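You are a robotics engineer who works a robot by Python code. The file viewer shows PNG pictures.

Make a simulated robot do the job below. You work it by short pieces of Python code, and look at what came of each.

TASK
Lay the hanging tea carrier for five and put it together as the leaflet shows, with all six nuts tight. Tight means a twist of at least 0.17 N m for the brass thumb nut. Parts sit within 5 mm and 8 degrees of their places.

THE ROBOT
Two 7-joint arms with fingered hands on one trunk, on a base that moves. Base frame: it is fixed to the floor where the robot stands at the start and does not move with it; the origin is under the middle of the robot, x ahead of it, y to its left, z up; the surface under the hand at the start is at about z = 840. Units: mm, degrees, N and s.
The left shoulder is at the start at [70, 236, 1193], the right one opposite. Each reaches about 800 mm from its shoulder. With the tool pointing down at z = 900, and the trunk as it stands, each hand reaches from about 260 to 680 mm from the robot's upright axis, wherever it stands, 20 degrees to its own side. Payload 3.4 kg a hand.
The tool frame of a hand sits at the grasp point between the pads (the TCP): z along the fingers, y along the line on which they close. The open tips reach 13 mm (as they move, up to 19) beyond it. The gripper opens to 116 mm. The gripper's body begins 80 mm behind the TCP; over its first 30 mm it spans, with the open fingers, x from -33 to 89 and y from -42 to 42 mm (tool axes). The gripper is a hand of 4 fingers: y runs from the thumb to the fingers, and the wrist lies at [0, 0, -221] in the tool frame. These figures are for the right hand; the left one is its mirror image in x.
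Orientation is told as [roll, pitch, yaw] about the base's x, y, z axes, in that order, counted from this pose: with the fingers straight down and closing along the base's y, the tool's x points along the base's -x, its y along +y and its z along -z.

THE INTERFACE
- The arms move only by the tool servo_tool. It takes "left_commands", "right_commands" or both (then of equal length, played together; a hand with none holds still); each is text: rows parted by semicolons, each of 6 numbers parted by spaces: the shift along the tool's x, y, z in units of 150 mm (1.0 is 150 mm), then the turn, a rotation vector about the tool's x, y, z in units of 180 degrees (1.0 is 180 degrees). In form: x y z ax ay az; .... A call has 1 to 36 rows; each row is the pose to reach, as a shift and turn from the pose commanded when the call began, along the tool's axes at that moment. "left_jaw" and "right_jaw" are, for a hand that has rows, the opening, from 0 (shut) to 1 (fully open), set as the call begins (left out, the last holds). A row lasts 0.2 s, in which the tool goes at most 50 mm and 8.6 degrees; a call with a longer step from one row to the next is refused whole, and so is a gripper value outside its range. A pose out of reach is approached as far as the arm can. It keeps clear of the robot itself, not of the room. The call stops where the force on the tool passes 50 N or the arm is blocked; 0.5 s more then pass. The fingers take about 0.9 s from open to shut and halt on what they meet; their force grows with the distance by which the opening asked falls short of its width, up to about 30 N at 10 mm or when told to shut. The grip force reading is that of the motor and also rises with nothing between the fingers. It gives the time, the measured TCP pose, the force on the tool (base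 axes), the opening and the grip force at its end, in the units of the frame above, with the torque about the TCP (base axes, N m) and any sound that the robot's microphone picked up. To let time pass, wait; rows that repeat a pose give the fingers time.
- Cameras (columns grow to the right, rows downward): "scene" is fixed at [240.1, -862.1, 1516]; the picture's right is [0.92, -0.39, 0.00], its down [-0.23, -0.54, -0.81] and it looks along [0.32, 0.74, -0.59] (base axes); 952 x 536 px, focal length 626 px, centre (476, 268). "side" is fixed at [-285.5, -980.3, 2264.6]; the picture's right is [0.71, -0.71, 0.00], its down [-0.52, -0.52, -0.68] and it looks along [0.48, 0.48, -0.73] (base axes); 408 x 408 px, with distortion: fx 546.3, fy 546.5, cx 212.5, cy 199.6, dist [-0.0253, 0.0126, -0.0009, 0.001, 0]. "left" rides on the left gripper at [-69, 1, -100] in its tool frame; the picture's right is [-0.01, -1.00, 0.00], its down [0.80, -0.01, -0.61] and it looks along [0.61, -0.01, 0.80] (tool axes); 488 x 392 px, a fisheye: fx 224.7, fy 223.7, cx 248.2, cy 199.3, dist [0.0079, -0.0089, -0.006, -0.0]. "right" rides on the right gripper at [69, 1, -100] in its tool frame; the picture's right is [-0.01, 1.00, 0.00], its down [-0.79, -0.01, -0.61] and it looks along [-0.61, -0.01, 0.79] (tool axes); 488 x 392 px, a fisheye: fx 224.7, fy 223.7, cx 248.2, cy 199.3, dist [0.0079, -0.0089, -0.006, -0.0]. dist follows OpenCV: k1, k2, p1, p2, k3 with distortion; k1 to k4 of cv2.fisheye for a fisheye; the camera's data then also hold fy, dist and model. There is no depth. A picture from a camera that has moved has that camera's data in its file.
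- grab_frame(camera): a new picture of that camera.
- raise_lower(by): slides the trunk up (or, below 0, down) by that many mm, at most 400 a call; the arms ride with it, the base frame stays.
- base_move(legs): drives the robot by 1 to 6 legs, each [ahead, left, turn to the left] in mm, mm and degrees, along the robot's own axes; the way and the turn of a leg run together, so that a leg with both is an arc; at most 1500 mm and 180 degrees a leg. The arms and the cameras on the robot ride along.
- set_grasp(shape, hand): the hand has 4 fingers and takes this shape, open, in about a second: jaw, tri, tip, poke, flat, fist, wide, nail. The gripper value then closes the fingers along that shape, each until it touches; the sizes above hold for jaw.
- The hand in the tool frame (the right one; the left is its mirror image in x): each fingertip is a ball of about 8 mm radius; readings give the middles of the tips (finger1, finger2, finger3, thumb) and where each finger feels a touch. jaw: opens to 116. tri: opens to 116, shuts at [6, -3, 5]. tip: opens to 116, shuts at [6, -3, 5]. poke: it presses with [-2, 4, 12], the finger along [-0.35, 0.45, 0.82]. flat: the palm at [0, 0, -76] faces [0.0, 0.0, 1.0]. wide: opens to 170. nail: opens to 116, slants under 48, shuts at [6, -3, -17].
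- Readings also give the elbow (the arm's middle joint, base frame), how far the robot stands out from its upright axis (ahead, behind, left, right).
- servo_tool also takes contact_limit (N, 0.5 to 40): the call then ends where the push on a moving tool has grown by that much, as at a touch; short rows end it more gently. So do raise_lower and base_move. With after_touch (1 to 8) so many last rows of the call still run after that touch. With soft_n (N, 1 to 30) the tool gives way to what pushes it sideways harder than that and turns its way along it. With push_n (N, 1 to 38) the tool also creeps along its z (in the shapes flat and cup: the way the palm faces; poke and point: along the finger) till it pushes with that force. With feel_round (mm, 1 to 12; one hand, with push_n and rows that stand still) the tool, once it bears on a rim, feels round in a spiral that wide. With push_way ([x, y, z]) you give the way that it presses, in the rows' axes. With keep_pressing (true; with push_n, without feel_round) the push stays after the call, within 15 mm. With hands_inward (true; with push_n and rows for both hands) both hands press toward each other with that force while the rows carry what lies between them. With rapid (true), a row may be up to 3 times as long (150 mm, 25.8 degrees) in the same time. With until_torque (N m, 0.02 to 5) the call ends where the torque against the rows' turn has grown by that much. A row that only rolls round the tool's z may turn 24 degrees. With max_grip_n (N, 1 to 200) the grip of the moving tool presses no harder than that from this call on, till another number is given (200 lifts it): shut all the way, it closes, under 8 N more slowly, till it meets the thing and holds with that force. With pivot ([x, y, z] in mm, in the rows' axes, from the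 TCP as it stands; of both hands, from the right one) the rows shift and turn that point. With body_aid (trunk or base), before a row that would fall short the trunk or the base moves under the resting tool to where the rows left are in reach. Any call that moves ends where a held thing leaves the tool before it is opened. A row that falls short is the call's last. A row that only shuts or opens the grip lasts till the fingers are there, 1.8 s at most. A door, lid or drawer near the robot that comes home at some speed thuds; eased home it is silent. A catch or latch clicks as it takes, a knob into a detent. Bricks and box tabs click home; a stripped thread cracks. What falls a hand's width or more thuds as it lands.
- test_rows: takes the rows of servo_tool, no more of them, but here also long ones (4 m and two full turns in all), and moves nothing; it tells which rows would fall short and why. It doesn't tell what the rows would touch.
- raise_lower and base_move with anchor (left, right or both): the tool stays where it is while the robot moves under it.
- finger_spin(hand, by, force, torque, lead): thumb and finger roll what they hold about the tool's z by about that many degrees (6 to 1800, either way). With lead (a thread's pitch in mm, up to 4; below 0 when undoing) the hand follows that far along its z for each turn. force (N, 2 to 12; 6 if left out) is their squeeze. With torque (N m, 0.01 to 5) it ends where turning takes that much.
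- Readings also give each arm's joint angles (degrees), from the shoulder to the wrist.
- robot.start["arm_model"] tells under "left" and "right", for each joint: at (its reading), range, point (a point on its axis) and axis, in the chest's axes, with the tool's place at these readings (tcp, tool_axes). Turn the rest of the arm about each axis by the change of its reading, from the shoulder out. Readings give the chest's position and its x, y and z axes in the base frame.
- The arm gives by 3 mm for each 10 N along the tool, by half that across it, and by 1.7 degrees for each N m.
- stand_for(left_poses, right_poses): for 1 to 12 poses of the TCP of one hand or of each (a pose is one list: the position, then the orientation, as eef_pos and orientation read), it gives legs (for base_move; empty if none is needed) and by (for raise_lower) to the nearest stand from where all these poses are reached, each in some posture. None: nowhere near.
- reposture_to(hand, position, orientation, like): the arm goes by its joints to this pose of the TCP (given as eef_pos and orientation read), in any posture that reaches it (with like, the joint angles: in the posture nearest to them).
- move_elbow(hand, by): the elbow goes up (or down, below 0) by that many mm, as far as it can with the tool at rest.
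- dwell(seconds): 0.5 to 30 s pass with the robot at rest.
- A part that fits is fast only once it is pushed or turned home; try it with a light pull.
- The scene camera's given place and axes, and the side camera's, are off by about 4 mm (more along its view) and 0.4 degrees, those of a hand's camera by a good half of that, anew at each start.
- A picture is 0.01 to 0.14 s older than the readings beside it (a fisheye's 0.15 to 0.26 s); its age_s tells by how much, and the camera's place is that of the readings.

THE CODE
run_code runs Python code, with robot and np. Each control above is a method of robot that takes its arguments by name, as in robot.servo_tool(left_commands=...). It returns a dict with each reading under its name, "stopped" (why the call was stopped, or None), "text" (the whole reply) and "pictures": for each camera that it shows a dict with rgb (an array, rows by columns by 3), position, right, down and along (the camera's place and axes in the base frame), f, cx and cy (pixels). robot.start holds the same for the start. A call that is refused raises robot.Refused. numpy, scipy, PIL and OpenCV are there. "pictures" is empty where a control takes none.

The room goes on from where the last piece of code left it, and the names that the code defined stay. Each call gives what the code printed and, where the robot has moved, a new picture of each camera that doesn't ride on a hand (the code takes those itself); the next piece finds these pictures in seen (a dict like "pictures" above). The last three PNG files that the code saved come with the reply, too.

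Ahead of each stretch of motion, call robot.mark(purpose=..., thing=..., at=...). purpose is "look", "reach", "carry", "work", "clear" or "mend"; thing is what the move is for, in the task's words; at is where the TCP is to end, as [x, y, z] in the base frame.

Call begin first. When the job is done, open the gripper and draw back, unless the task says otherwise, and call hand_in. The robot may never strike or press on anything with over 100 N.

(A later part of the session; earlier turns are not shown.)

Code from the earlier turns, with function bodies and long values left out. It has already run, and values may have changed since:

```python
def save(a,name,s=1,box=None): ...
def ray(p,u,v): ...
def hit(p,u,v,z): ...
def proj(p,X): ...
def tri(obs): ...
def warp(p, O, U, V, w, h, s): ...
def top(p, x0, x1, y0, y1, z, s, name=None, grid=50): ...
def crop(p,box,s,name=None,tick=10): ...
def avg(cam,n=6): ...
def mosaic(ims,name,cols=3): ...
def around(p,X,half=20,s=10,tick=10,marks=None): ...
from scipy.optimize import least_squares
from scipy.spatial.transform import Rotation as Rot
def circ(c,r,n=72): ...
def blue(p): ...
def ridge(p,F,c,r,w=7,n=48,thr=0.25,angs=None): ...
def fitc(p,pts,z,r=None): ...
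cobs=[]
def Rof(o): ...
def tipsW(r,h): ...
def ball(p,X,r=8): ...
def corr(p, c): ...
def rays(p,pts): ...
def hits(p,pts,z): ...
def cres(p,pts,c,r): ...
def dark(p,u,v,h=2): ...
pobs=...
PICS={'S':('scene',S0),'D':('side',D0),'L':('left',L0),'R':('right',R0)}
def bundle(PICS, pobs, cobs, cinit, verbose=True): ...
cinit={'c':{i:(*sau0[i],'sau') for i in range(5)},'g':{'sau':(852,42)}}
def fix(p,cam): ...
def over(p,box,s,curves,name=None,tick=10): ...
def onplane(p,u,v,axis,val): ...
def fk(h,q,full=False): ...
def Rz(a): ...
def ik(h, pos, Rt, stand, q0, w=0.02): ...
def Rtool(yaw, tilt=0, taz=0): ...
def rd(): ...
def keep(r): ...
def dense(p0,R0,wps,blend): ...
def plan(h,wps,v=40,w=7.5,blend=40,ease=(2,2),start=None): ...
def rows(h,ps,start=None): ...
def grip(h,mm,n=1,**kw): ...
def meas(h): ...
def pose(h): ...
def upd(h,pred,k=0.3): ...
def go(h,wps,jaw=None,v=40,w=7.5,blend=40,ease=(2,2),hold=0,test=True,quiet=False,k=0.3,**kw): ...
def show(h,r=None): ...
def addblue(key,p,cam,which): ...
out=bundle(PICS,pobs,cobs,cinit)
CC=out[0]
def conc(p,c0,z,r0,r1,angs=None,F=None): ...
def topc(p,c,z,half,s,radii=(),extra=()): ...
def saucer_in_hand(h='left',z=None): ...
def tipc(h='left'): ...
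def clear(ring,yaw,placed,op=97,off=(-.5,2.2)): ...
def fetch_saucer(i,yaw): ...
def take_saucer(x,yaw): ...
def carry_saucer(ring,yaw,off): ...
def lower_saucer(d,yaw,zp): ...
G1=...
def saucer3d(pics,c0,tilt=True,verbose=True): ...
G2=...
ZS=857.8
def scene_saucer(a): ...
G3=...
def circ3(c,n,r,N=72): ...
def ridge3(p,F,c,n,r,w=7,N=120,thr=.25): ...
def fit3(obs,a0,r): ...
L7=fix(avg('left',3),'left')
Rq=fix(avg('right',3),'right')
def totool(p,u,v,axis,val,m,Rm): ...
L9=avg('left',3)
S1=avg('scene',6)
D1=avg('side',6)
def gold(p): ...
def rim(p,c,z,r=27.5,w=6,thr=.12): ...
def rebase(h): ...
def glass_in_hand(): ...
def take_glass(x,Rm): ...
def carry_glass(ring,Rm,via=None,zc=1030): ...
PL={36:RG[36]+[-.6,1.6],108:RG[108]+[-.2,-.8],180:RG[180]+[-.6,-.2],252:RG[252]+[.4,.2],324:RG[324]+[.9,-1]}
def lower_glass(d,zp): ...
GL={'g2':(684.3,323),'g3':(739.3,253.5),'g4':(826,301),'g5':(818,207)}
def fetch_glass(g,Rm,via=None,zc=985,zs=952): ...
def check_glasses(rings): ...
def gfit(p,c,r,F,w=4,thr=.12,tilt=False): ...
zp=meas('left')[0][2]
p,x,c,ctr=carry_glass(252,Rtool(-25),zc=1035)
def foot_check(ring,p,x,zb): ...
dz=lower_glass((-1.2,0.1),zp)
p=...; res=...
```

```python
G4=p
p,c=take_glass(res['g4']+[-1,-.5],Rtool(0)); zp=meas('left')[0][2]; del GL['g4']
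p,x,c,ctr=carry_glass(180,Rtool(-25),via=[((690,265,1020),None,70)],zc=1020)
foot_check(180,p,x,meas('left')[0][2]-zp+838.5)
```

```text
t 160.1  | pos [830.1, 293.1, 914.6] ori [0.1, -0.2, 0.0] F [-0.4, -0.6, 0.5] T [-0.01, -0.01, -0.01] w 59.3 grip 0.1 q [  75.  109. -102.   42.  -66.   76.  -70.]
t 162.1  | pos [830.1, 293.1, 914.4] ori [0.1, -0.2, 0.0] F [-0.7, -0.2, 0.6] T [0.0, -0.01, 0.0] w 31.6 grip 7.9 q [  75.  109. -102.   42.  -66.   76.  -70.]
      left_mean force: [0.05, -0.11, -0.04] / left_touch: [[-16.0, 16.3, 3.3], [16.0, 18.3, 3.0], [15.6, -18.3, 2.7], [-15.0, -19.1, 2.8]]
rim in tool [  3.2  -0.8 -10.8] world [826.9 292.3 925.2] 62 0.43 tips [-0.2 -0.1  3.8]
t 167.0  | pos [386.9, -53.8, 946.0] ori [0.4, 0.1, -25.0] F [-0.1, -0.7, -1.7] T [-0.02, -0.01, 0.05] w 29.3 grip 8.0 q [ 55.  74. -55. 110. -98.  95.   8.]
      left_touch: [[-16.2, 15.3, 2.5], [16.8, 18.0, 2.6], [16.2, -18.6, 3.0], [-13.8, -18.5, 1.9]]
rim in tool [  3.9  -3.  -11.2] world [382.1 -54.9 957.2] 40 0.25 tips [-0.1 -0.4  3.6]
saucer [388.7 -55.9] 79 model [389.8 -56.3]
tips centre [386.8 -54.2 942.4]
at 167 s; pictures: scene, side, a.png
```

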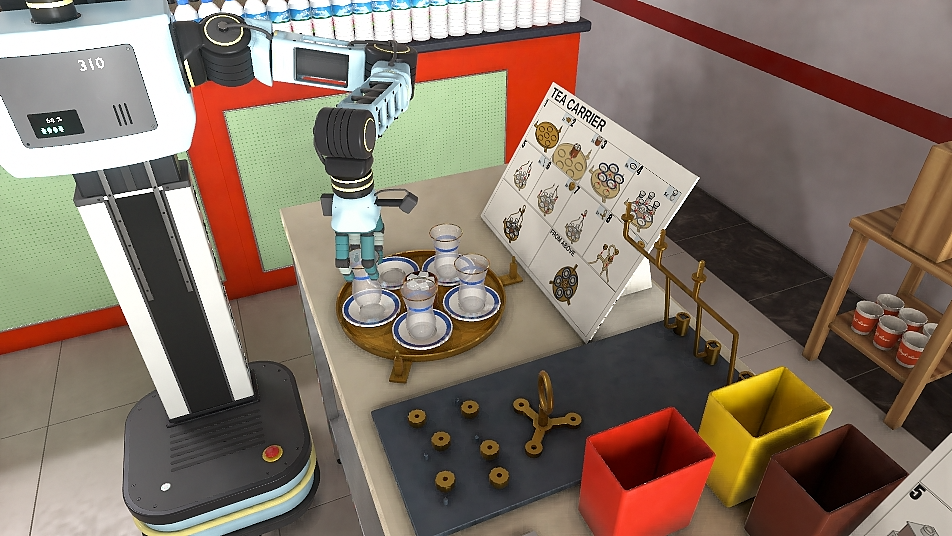

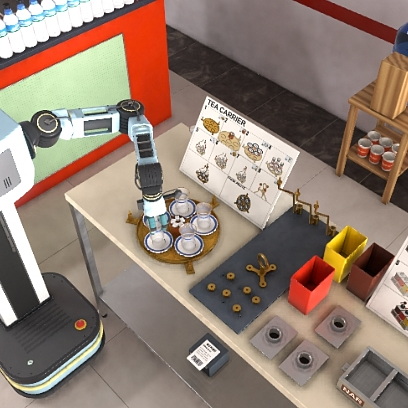

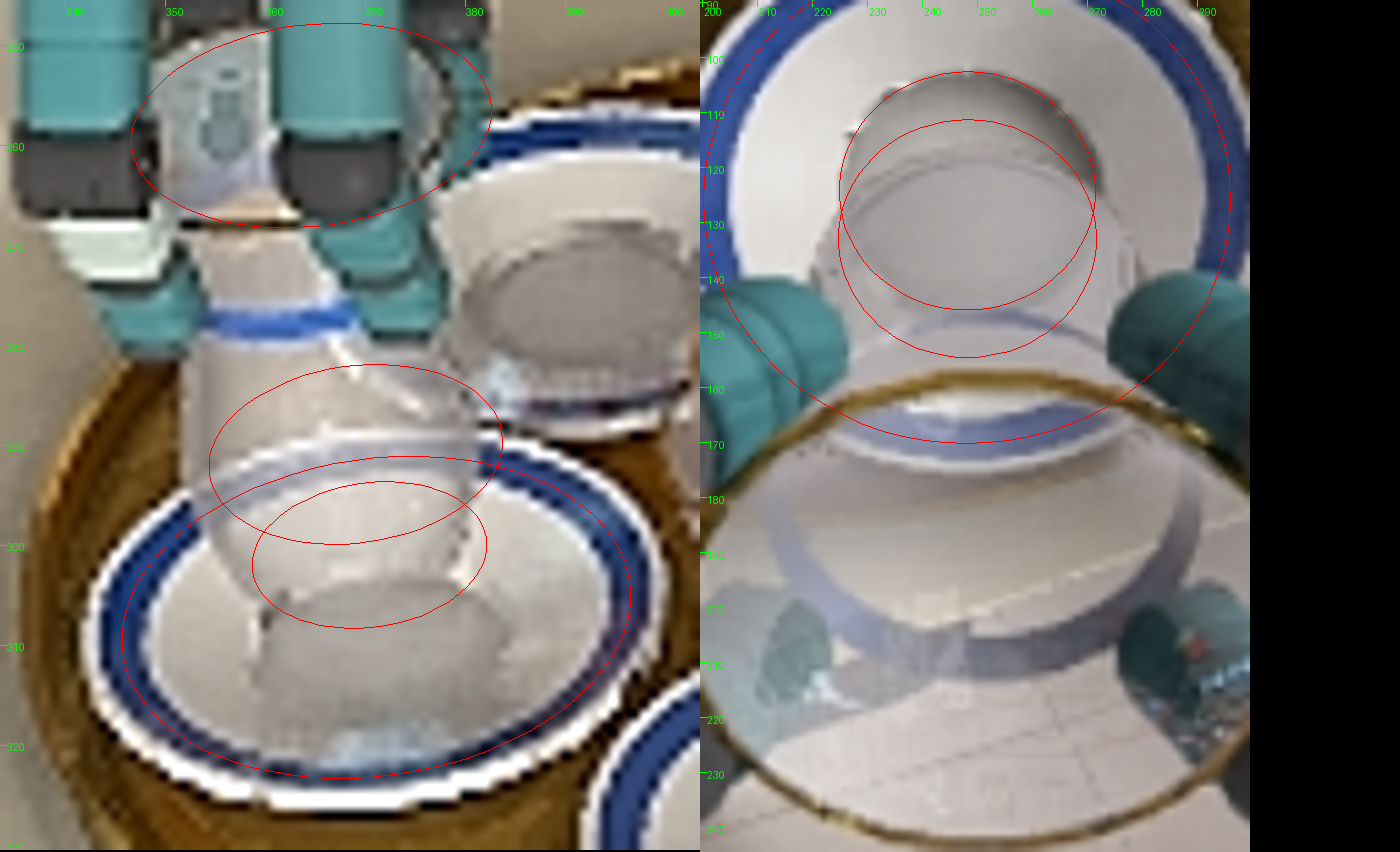

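```python
dz=lower_glass((4.0,-0.7),zp); print(dz)
def seg(a,b,r,step=3):
    a=np.array(a,float);b=np.array(b,float); n=max(2,int(np.linalg.norm(b-a)/step)+1); t=np.linspace(0,1,n)[:,None]
    return np.c_[a+(b-a)*t,np.full(n,r)]
def boxpts(lo,hi,step=6,r=0):
    g=[np.linspace(lo[i],hi[i],max(2,int((hi[i]-lo[i])/step)+1)) for i in range(3)]
    X=np.stack(np.meshgrid(*g,indexing='ij'),-1).reshape(-1,3)
    k=((X==np.array(lo))|(X==np.array(hi))).any(1); return np.c_[X[k],np.full(k.sum(),r)]
def handpts(h,op,op2=None,tips=True):
    # right-hand frame; op: opening of pair at camera side, op2: other pair
    P_=[]
    for x,o in((19,op),(-19,op if op2 is None else op2)):
        y=o/2+8; yd=np.interp(y,[8,19,48,66],[17,27,53,65]); yp=np.interp(y,[8,19,48,66],[42,48,62,64]); zp_=np.interp(y,[8,19,66],[-28,-30,-40])
        for s in(-1,1):
            if tips: P_.append(seg((x,s*y,5),(x,s*yd,-9),8))
            P_+=[seg((x,s*yd,-9),(x,s*yp,zp_),8.7),seg((x,s*yp,zp_),(x,s*28,-75),10.5)]
    P_+=[boxpts((-28,-37,-118),(28,37,-81),r=5),boxpts((-50,-10,-125),(-30,10,-92),r=1),seg((30,0,-116),(70,0,-116),7),boxpts((68,-13,-128),(92,13,-100),r=2),seg((35,0,-135),(80,0,-135),4),seg((0,0,-140),(0,0,-190),33),seg((0,0,-215),(0,0,-222),50)]
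    A=np.vstack(P_)
    if h=='left': A[:,0]*=-1
    return A
def toW(A,p,Rm): return np.c_[A[:,:3]@Rm.T+p,A[:,3]]
def dleaf(A):
    O=np.array([682,163,839.]); U=np.array([0,-1,0.]); V=np.array([147,0,264.]); Lv=np.linalg.norm(V); V=V/Lv; N=np.cross(U,V); N=N*np.sign(N[0])
    d=A[:,:3]-O; u=d@U; v=d@V; n=d@N
    e=np.stack([np.maximum(0,np.maximum(-u,u-427)),np.maximum(0,np.maximum(-v,v-Lv)),np.maximum(0,np.maximum(-n,n-6))],-1)
    return (np.linalg.norm(e,axis=1)-A[:,3]).min()
g5=np.array([820,212.])
for yaw in (0,20,40,60,90):
    for tilt in (0,6):
        Rm=Rtool(yaw,tilt,-60); t=np.array([*g5,912])-Rm@[0,0,5]
        print(yaw,tilt,[round(dleaf(toW(handpts('left',58),t+[0,0,dz_],Rm))) for dz_ in (0,15,35)],round(dleaf(toW(handpts('left',58),t+[-40,50,35],Rm))))
print(onplane(G4 if 0 else fix(G4,'left') if 0 else G4,950/2.5,235/2.5,2,840), hit(fix(L9,'left'),752/2.5-.5,286/2.5-.5,840))
```

```text
t 169.2 STOP:stopped in row 8 (left hand): the force on the tool changed by as much as was asked; the commanded pose now lies on the row's line, as far along as the tool got | pos [391.5, -57.2, 921.9] ori [0.3, 0.0, -25.1] F [-0.2, 0.8, -0.5] T [-0.02, 0.04, -0.02] w 29.7 grip 7.8 q [  53.   74.  -56.  108. -100.   91.    7.]
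      left_touch: [[-15.9, 15.5, 2.2], [17.4, 18.6, 3.3], [17.0, -18.2, 2.8], [-13.7, -17.9, 2.9]]
7.5
0 0 [7, 7, 7] 32
0 6 [16, 15, 7] 36
20 0 [4, 0, 0] 30
20 6 [11, 10, 8] 33
40 0 [8, 8, 0] 41
40 6 [15, 10, 8] 42
60 0 [1, 0, 0] 51
60 6 [10, 9, 9] 58
90 0 [6, -1, -1] 48
90 6 [10, 9, 7] 58
[870.12424728 161.66448827 840.        ] [675.89996108 160.16174868 840.        ]
at 169 s; pictures: scene, side
```

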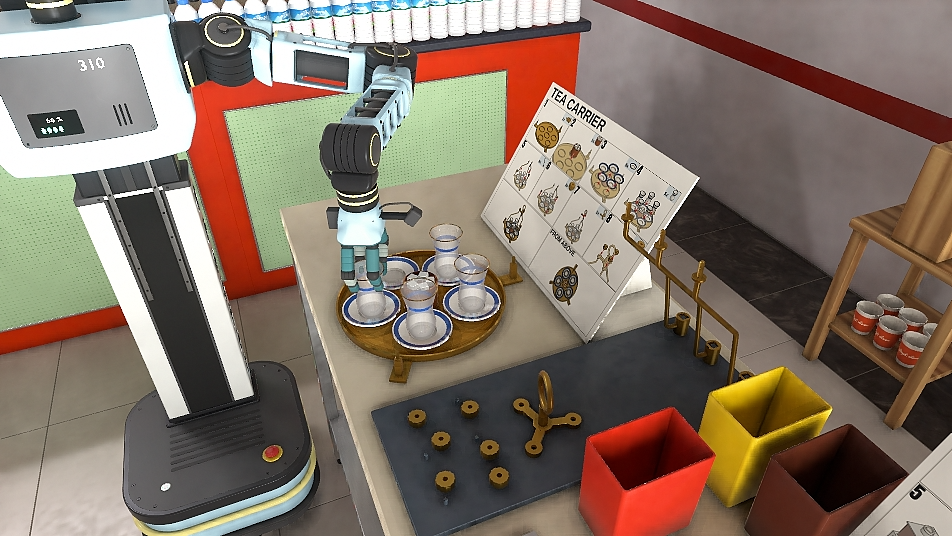

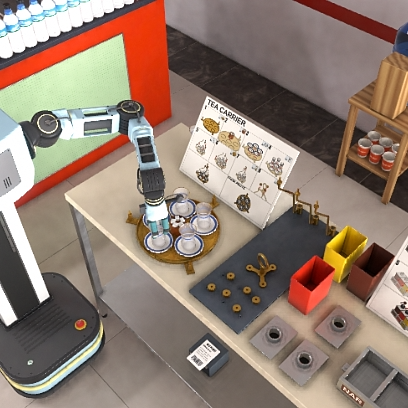

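```python
R5=Rtool(0,6,-75)
robot.mark(purpose='clear',thing='tea glass',at=[391,-57,985])
grip('left',58); rebase('left'); m,_=pose('left')
t=np.array([820,214,939.])-R5@[0,0,5]
wps=[((m[0],m[1],985),None,30),((700,262,975),R5,60),((t[0]+2,262,950),None,25),(t,None)]
print(min(dleaf(toW(handpts('left',58),p_,R_)) for p_,R_ in plan('left',wps,v=8)))
robot.mark(purpose='reach',thing='tea glass',at=[820,212,917])
go('left',wps,v=40,ease=(2,3))
p=fix(avg('left',2),'left'); x=np.array([820,212.])
for w in (10,6):
    pts=rim(p,x,924,27.7,w); x,e,n=fitc(p,pts,924,27.7)
print(x.round(1),e,n); over(p,(0,0,488,392),2.5,[circ((*x,924),27.7)],'a.png',0); check_glasses([324,36,252,180])
```

```text
t 170.5  | pos [391.5, -56.9, 922.1] ori [0.2, 0.0, -25.0] F [0.1, -0.2, -0.3] T [0.01, 0.05, 0.01] w 58.5 grip 0.1 q [  53.   74.  -56.  109. -100.   91.    7.]
      left_mean force: [-0.09, -0.14, -0.1]
11.968815266305523
t 175.0  | pos [820.5, 216.5, 941.8] ori [-6.1, -1.7, -0.1] F [-1.2, -0.5, -0.4] T [-0.02, -0.02, -0.02] w 58.5 grip 0.1 q [ 66. 109. -90.  50. -65.  74. -62.]
[820.2 209.5] 0.10652529553312975 120
at 175 s; pictures: scene, side, a.png, b.png
```

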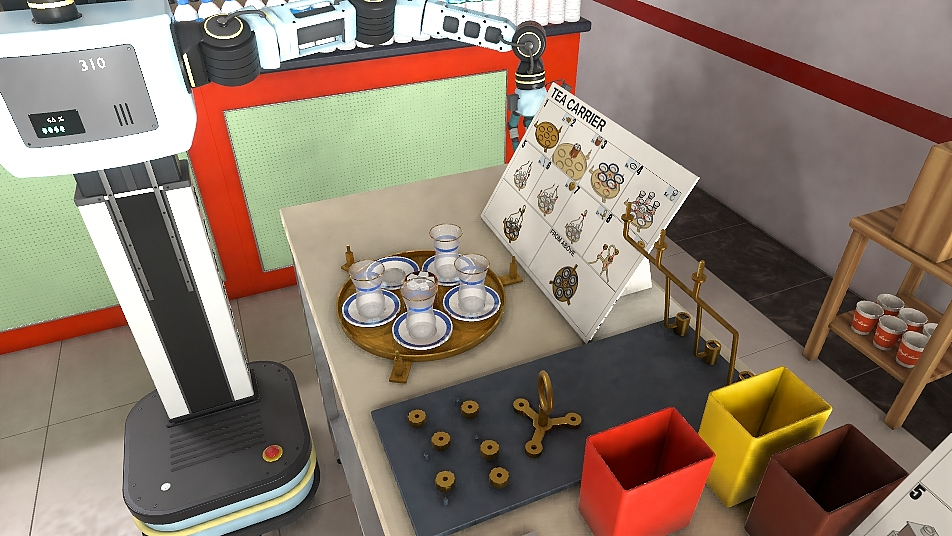

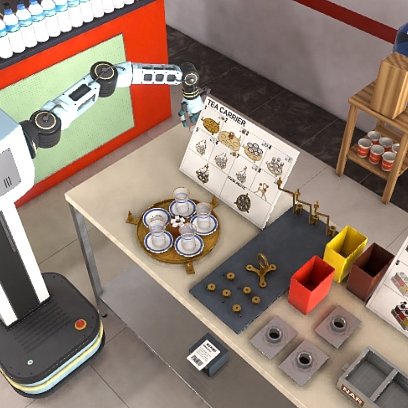

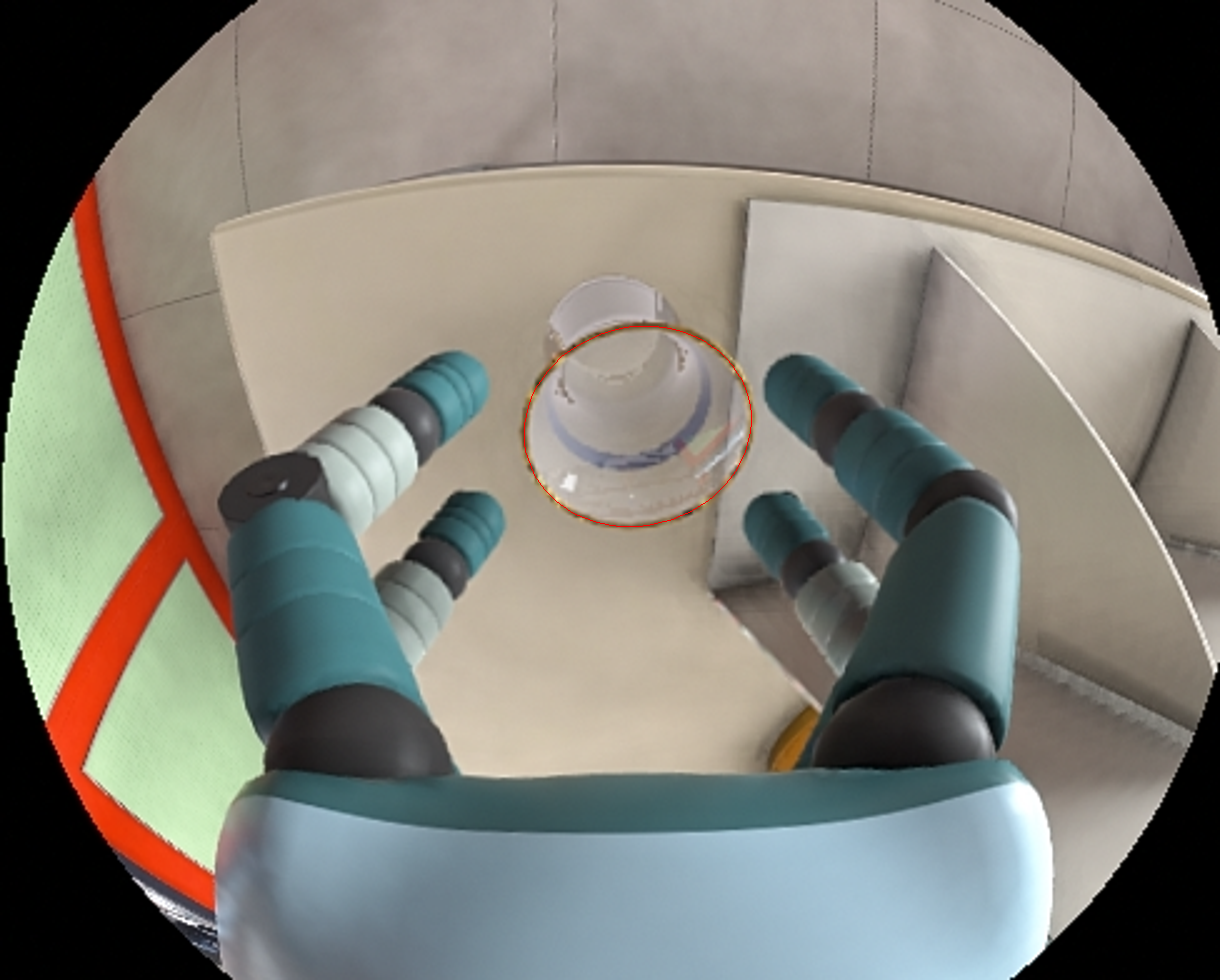

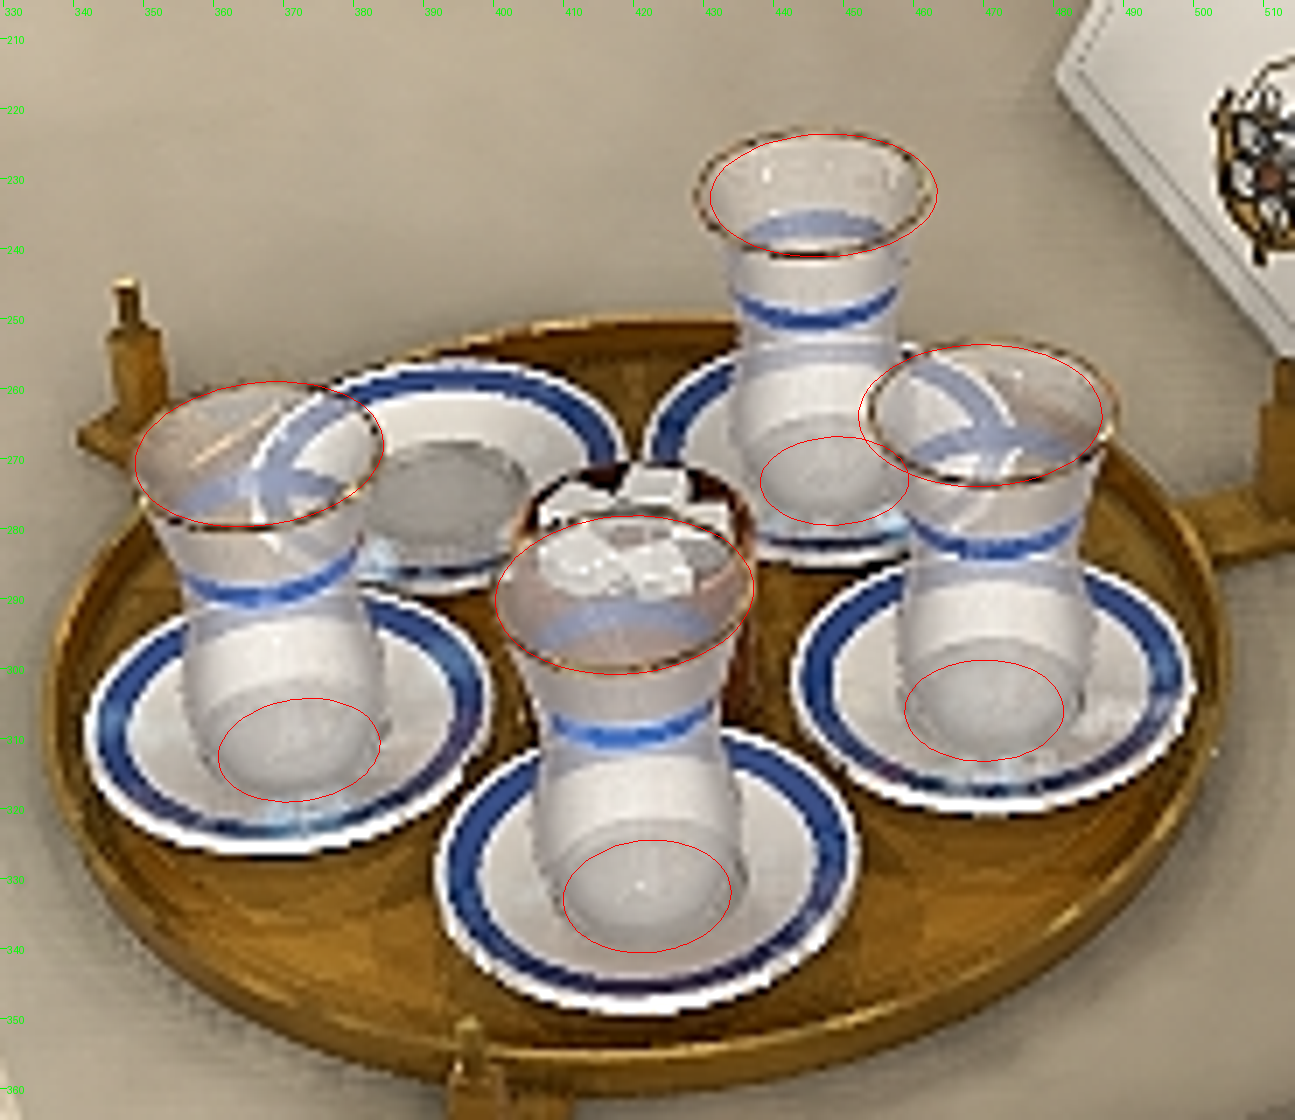

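```python
rebase('left'); t=np.array([819.4,209.6,911])-R5@[0,0,5]
go('left',[(t+[0,1,17],R5,5),(t,None)],v=14,ease=(1,1))
grip('left',0,max_grip_n=8); rebase('left'); p,c=glass_in_hand(); zp=meas('left')[0][2]
m,_=pose('left'); Rm=Rz(-15)@R5; t=np.array([*PL[108],932])-Rm@tipc()
robot.mark(purpose='carry',thing='tea glass',at=[round(t[0]),round(t[1]),925])
wps=[(m+[0,2,14],None,8),((m[0]-10,262,950),None,30),((690,240,1005),None,60),((t[0],t[1],1005),Rm,40),(t+[0,0,8],None)]
print(min(dleaf(np.vstack([toW(handpts('left',33),p_,R_),np.c_[circ(p_+[0,0,7],28,12),np.zeros(13)],np.c_[circ(p_-[0,0,70],24,12),np.zeros(13)]])) for p_,R_ in plan('left',wps,v=8)))
go('left',wps,v=38,ease=(4,3))
p,c=glass_in_hand()
pts=ridge(p,blue(p),np.array([*PL[108],ZS]),41.5,7,n=120); x=fitc(p,pts,ZS,41.5)[0]; print('saucer',x.round(1))
foot_check(108,p,x,meas('left')[0][2]-zp+838.5)
```

```text
t 176.0  | pos [820.4, 209.9, 917.6] ori [-6.0, -1.4, 0.4] F [0.0, 0.9, -0.1] T [0.03, -0.02, -0.02] w 58.5 grip 0.1 q [ 67. 106. -95.  49. -62.  70. -62.]
t 178.4  | pos [819.5, 209.1, 917.3] ori [-6.0, -1.4, 0.3] F [-1.0, -0.6, -0.2] T [0.03, 0.0, -0.02] w 33.0 grip 5.7 q [ 67. 106. -94.  49. -62.  70. -62.]
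      left_mean force: [-0.02, 0.05, 0.09] / left_touch: [[-14.5, 20.8, 3.7], [15.8, 17.0, 4.0], [16.2, -19.6, 1.8], [-15.2, -18.2, 2.5]]
rim in tool [ 0.5  0.5 -7.4] world [818.8 210.4 924.6] 111 0.27 tips [0.3 0.3 4. ]
14.113391486867503
t 182.7  | pos [449.0, 24.2, 943.2] ori [-5.7, -1.6, -15.2] F [-0.1, -0.7, -0.9] T [-0.02, 0.01, 0.02] w 32.0 grip 7.6 q [ 45. 105. -56. 126. -90.  70.  10.]
      left_touch: [[-14.7, 21.1, 4.0], [15.8, 18.2, 2.4], [14.9, -20.6, 3.2], [-15.9, -17.8, 1.6]]
rim in tool [ 2.9 -0.1 -8.5] world [446.2  25.8 951.6] 91 0.82 tips [-0.   0.2  3.8]
saucer [448.1  22.5]
at 183 s; pictures: scene, side, a.png
```

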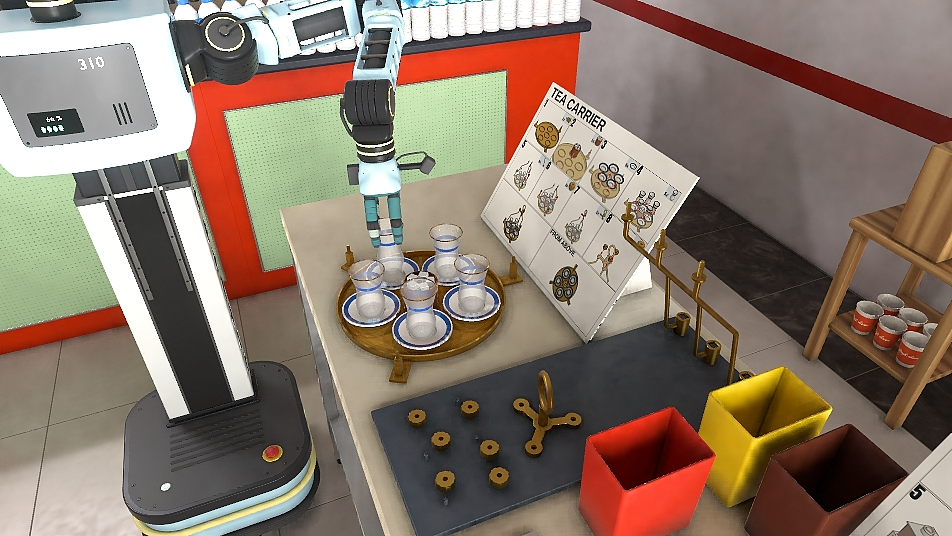

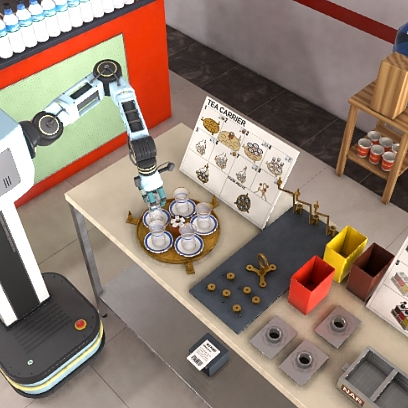

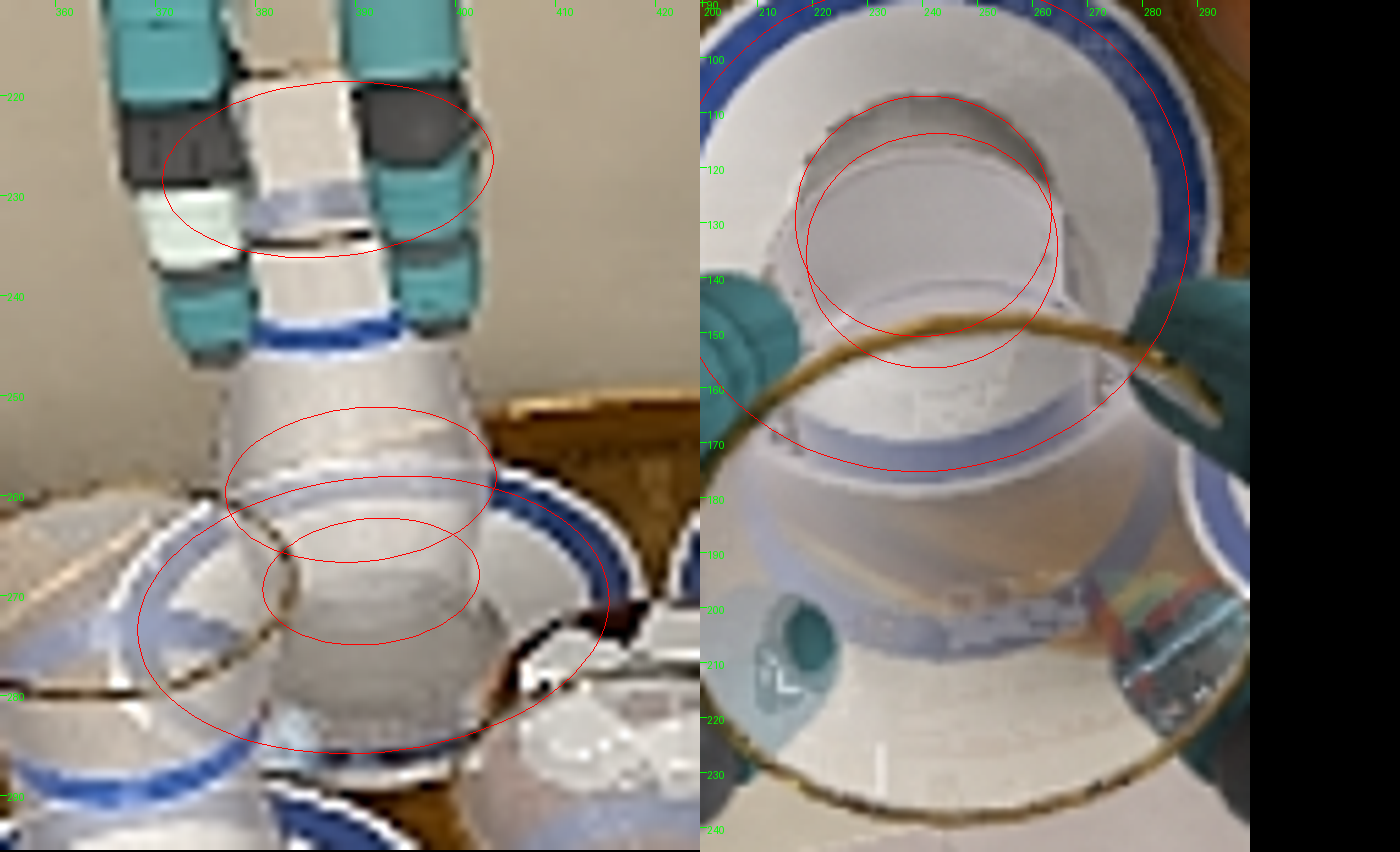

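```python
dz=lower_glass((1.3,0),zp); print(dz)
if dz<10.8:
    robot.mark(purpose='clear',thing='tea glass',at=[449,24,1010])
    grip('left',58); rebase('left'); m,_=pose('left')
    go('left',[((m[0],m[1],965),None,15),((m[0],m[1],1010),Rtool(-15))],v=35)
    L10=avg('left',3); crop(L10,(0,0,488,392),2.5,'a.png',0); check_glasses([324,36,252,180,108])
```

```text
t 184.7 STOP:stopped in row 6 (left hand): the force on the tool changed by as much as was asked; the commanded pose now lies on the row's line, as far along as the tool got | pos [448.3, 24.5, 922.9] ori [-5.6, -1.6, -15.2] F [0.2, 0.9, -1.1] T [0.04, 0.01, 0.02] w 31.6 grip 7.5 q [ 43. 104. -58. 126. -92.  68.  10.]
      left_touch: [[-15.2, 20.2, 3.1], [15.9, 16.9, 2.5], [14.1, -20.4, 2.6], [-15.8, -17.6, 2.5]]
5.600000000000023
t 186.4  | pos [449.3, 24.5, 924.7] ori [-5.7, -1.6, -15.2] F [0.1, 1.0, -0.2] T [-0.01, 0.01, 0.0] w 58.3 grip 0.1 q [ 43. 104. -58. 125. -92.  67.  10.]
      left_mean force: [0.02, -0.09, 0.0]
t 187.9  | pos [450.6, 24.5, 1009.7] ori [-0.3, 0.0, -14.9] F [0.6, 0.5, 0.4] T [0.02, 0.03, 0.01] w 58.3 grip 0.1 q [ 48. 101. -44. 121. -82.  90.   9.]
at 188 s; pictures: scene, side, a.png, b.png
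```

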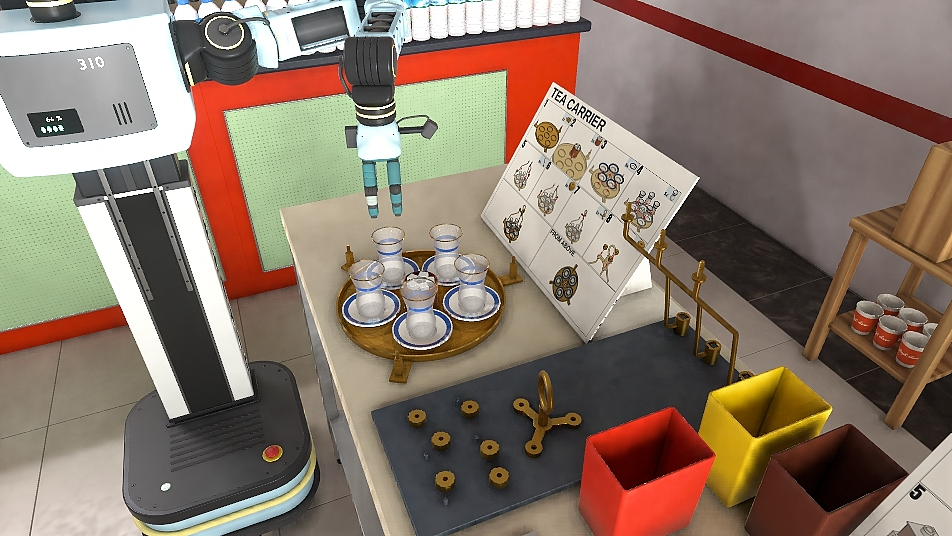

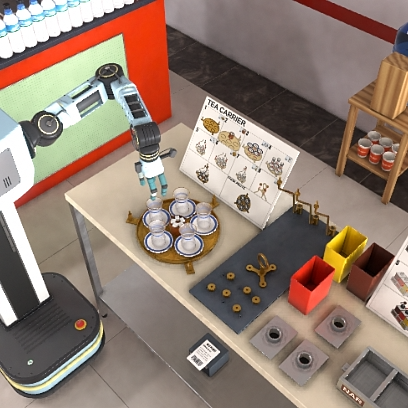

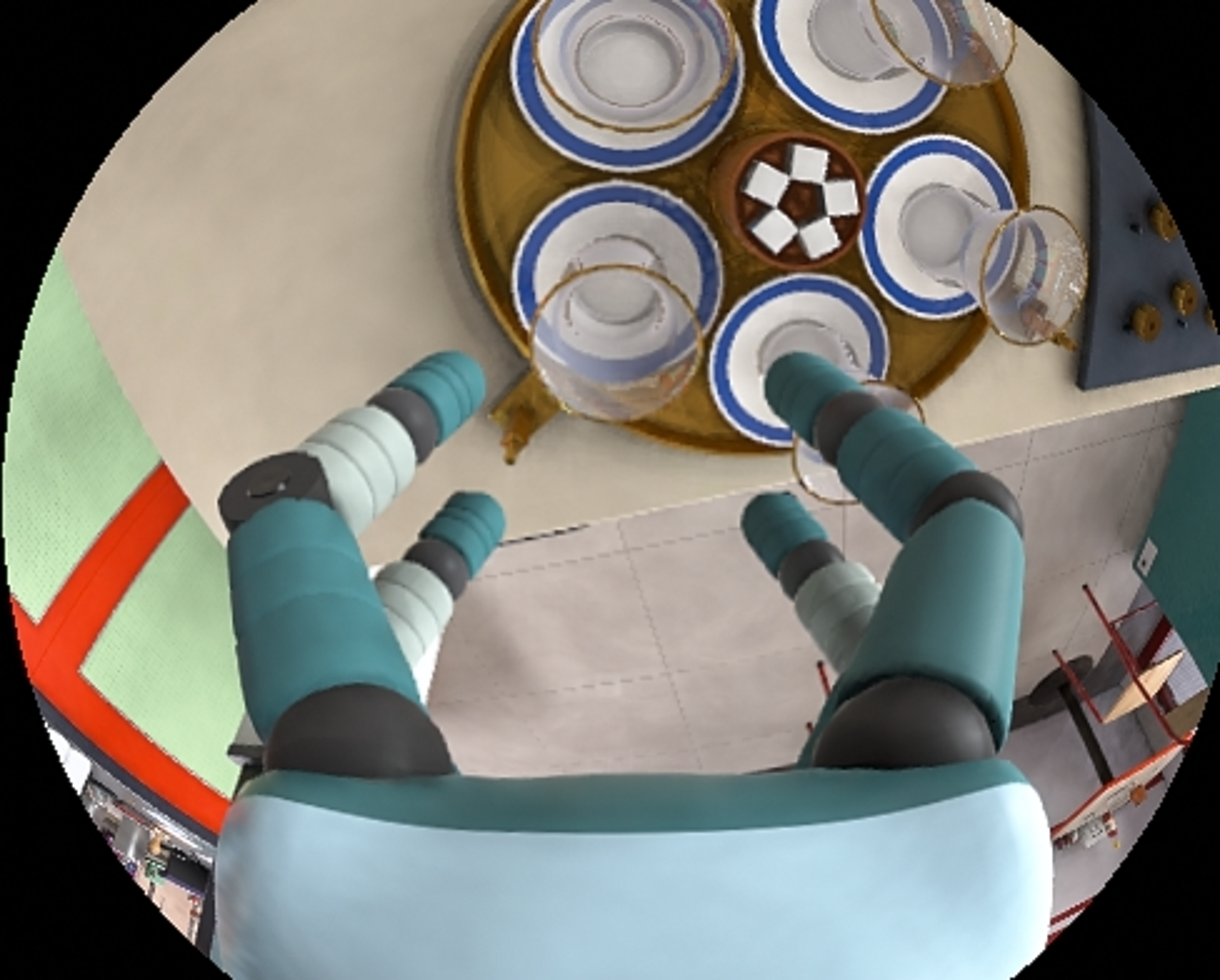

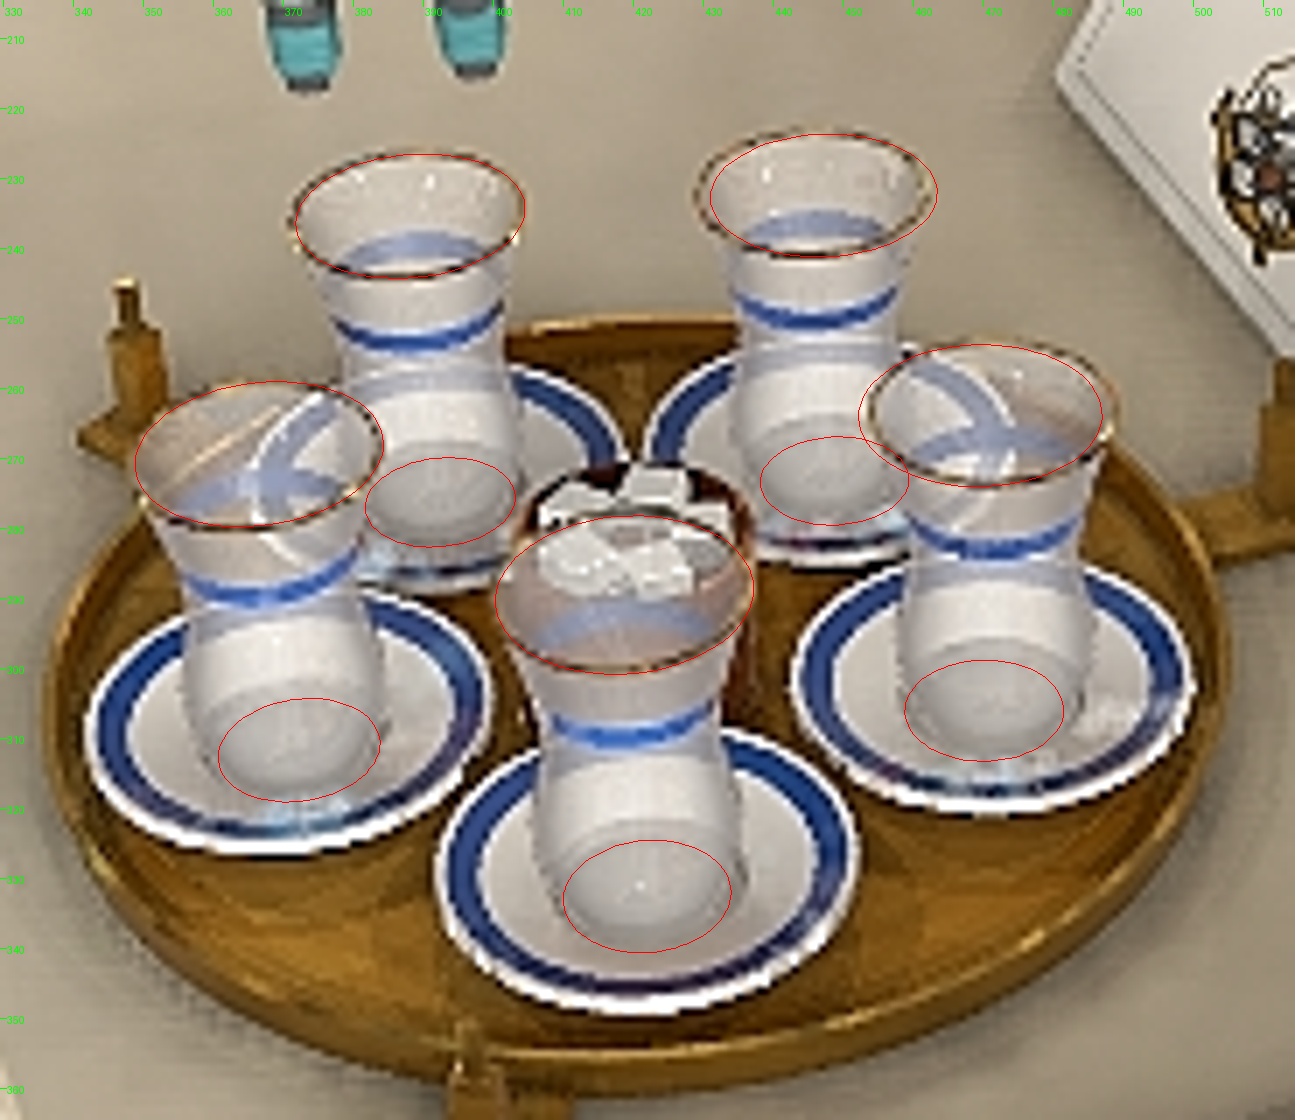

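```python
def unfix(p,cam):
    c=CC[cam]; q=dict(p); B2=np.array([p['right'],p['down'],p['along']]).T
    B=B2@Rot.from_rotvec(np.radians(c[3:6])).as_matrix().T
    q['position']=np.array(p['position'])-B@c[:3]; q['right'],q['down'],q['along']=B.T; return q
RAW={'Rq':unfix(Rq,'right'),'L7':unfix(L7,'left'),'G1':unfix(G1,'left'),'G2':unfix(G2,'left'),'G3':unfix(G3,'left')}
import inspect
def bundle(PICS,pobs,cobs,cinit,verbose=True):
    cams=['scene','side','left','right']
    names=sorted({o[1] for o in pobs})
    X0=[tri([(PICS[k][1],*uv) for k,n,uv,s in pobs if n==nm])[0] for nm in names]
    cn=list(cinit['c']); gn=list(cinit['g']); hp=[k for k in PICS if PICS[k][0] in('left','right')]
    x0=np.concatenate([np.zeros(24),np.zeros(6*len(hp)),np.ravel(X0),np.ravel([cinit['c'][c][:2] for c in cn]),np.ravel([cinit['g'][g] for g in gn])])
    sig={'scene':[3,3,6,.3,.3,.3],'side':[3,3,6,.3,.3,.3],'left':[1.6,1.6,3,.2,.2,.2],'right':[1.6,1.6,3,.2,.2,.2]}
    def unpack(x):
        C={c:x[6*i:6*i+6] for i,c in enumerate(cams)}; o=24
        E={k:x[o+6*i:o+6*i+6] for i,k in enumerate(hp)}; o+=6*len(hp)
        X={n:x[o+3*i:o+3*i+3] for i,n in enumerate(names)}; o+=3*len(names)
        Cc={n:x[o+2*i:o+2*i+2] for i,n in enumerate(cn)}; o+=2*len(cn)
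        G={n:x[o+2*i:o+2*i+2] for i,n in enumerate(gn)}
        return C,E,X,Cc,G
    def f(x):
        C,E,X,Cc,G=unpack(x); Q={k:corr(p,C[c]+E.get(k,0)) for k,(c,p) in PICS.items()}
        res=[C[c]/sig[c] for c in cams]+[E[k]/np.array([.9,.9,.9,.15,.15,.15]) for k in hp]
        res.append(np.array([(C['right'][0]+1.9*C['right'][4]+0.1)/.25,(C['left'][0]+1.9*C['left'][4]-LAT)/.25]))
        for k,n,uv,s in pobs: res.append((proj(Q[k],X[n])-uv)/s)
        for k,n,pts in cobs:
            z,r=G[cinit['c'][n][2]]; res.append(cres(Q[k],pts,np.array([*Cc[n],z]),r)/(0.25*np.sqrt(max(len(pts)/6,1))))
        return np.concatenate(res)
    s=least_squares(f,x0,loss='soft_l1',f_scale=2,x_scale='jac',max_nfev=12)
    o=unpack(s.x)
    if verbose:
        print('rms',np.sqrt(np.mean(s.fun**2)))
        for d in (o[0],o[2],o[3],o[4]):
            for k,v in d.items(): print(k,v.round(2 if len(v)==6 else 1),end='; ')
            print()
    return o
m,Rm=meas('left'); pf=fix(L10,'left'); print(rd()['left_fingertips'])
pk={'tip':((455,385),(797,388)),'dip':((408,420),(845,422)),'mcp':((345,735),(905,732))}
for k,(a,b) in pk.items(): print(k,totool(pf,a[0]/2.5-.5,a[1]/2.5-.5,0,-19,m,Rm),totool(pf,b[0]/2.5-.5,b[1]/2.5-.5,0,-19,m,Rm))
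print(CC)
```

```text
[[-18.9, 37.3, 4.5], [18.4, 36.9, 3.6], [18.1, -37.8, 4.4], [-18.8, -36.6, 3.9]]
tip [-19.   33.4   0.1] [-19.  -34.9   0.2]
dip [-19.   38.7 -13.9] [-19.  -40.6 -13.3]
mcp [-19.   27.2 -75.5] [-19.  -27.7 -75.1]
{'scene': array([ 0.31032155, -1.02761079,  4.9062521 ,  0.09900926, -0.3349274 ,
        0.08837172]), 'side': array([ 1.50346921,  0.16395655, -3.57276085,  0.01101725,  0.12818528,
       -0.04770402]), 'left': array([-0.23236471,  0.43414898,  3.53772376,  0.09550222,  0.12150001,
        0.27090313]), 'right': array([ 2.34497841, -0.96215307, -4.45487557,  0.0433102 ,  0.18936658,
        0.07170479])}
at 188 s; pictures: none, as the robot has not moved
```

```python
LAT=-0.6
addblue('G1',RAW['G1'],'left',[4]); addblue('G2',RAW['G2'],'left',[3,1]); addblue('G3',RAW['G3'],'left',[1])
S2=unfix(fix(S1,'scene'),'scene'); PICS['S1']=('scene',S1); PICS['Rq']=('right',RAW['Rq']); PICS['L7']=('left',RAW['L7']); PICS['L10']=('left',L10); PICS['D1']=('side',D1)
cinit['g']['ts']=(ZS,41.5)
for a,g in PL.items(): cinit['c']['t%d'%a]=(*g,'ts')
for key,al in (('S1',[36,108,180,252,324]),('Rq',[36,108,180,252,324]),('L7',[36,324]),('L10',[36,108,180,252,324])):
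    cam,p=PICS[key]; pf=fix(p,cam)
    for a in al:
        pts=ridge(pf,blue(p),np.array([*PL[a],ZS]),41.5,6,n=72,thr=.45)
        if len(pts)>15:
            x=fitc(pf,pts,ZS,41.5)[0]; e=cres(pf,pts,np.array([*x,ZS]),41.5); cobs.append((key,'t%d'%a,pts[np.abs(e)<.8]))
for key in ('Rq','R1'):
    pf=fix(PICS[key][1],'right')
    for n in ('n1','n2','n3','n4','n5','n6','h1','h3'):
        u,v=proj(pf,out[2][n])
        try: uv=dark(pf,u,v); pobs.append((key,n,uv,.3)) if np.hypot(uv[0]-u,uv[1]-v)<2.2 else print('skip',key,n)
        except Exception as e: print(key,n,e)
out=bundle(PICS,pobs,cobs,cinit); CC=out[0]
```

```text
rms 0.5269486625405563
scene [-1.66 -0.69  6.75  0.02 -0.06  0.2 ]; side [ 3.5   0.39  9.89 -0.01  0.17 -0.05]; left [ 0.97 -0.71  0.37  0.08  0.13  0.11]; right [-0.08 -0.3  -1.11  0.03  0.02  0.11]; 
Lt [392.9  88.  888.8]; Rt [ 391.7 -209.6  889.8]; bend1 [ 702.5 -284.2 1049.1]; bend1b [ 794.4 -282.7  956.2]; bend2 [ 707.9 -351.9 1042.7]; bend2b [ 794.  -352.9  956.3]; bend3 [ 705.8 -425.6 1047. ]; bend3b [ 799.4 -421.8  953.2]; c1 [374.8  89.7 843.4]; c2 [ 374.5 -214.8  844.9]; c3 [ 396.1 -227.6  846.5]; col1 [ 696.2 -289.5 1084.4]; col2 [ 701.  -355.7 1080. ]; col3 [ 702.4 -426.5 1078.3]; estop [141.5 120.5 250. ]; h1 [ 525.3 -341.9  855. ]; h2 [ 578.  -392.2  854.1]; h3 [ 508.3 -412.2  854.9]; low1 [ 819.4 -276.   841.3]; low2 [ 825.8 -345.   834.6]; n1 [ 385.2 -311.5  863.8]; n2 [ 456.3 -324.4  863.8]; n3 [ 401.9 -358.7  863. ]; n4 [ 453.7 -395.7  863.4]; n5 [ 385.7 -416.6  862.9]; n6 [ 447.4 -438.2  863.9]; sock1 [ 847.1 -279.9  856.6]; sock2 [ 826.5 -367.6  878.4]; sock3 [ 824.9 -437.6  880.2]; tip1 [ 692.  -292.7 1109.6]; tip2 [ 699.2 -356.2 1102.8]; tip3 [ 699.6 -427.5 1103.7]; 
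0 [373.9 192.4]; 1 [374.2 301.5]; 2 [483.4 192.4]; 3 [483.5 302.1]; 4 [593.2 302.4]; t36 [547.2  -5.6]; t108 [452.   22.4]; t180 [392.1 -57.2]; t252 [ 452.5 -139.1]; t324 [ 549.2 -109.1]; 
sau [853.2  41.5]; ts [856.4  41.6];
at 188 s; pictures: none, as the robot has not moved
```

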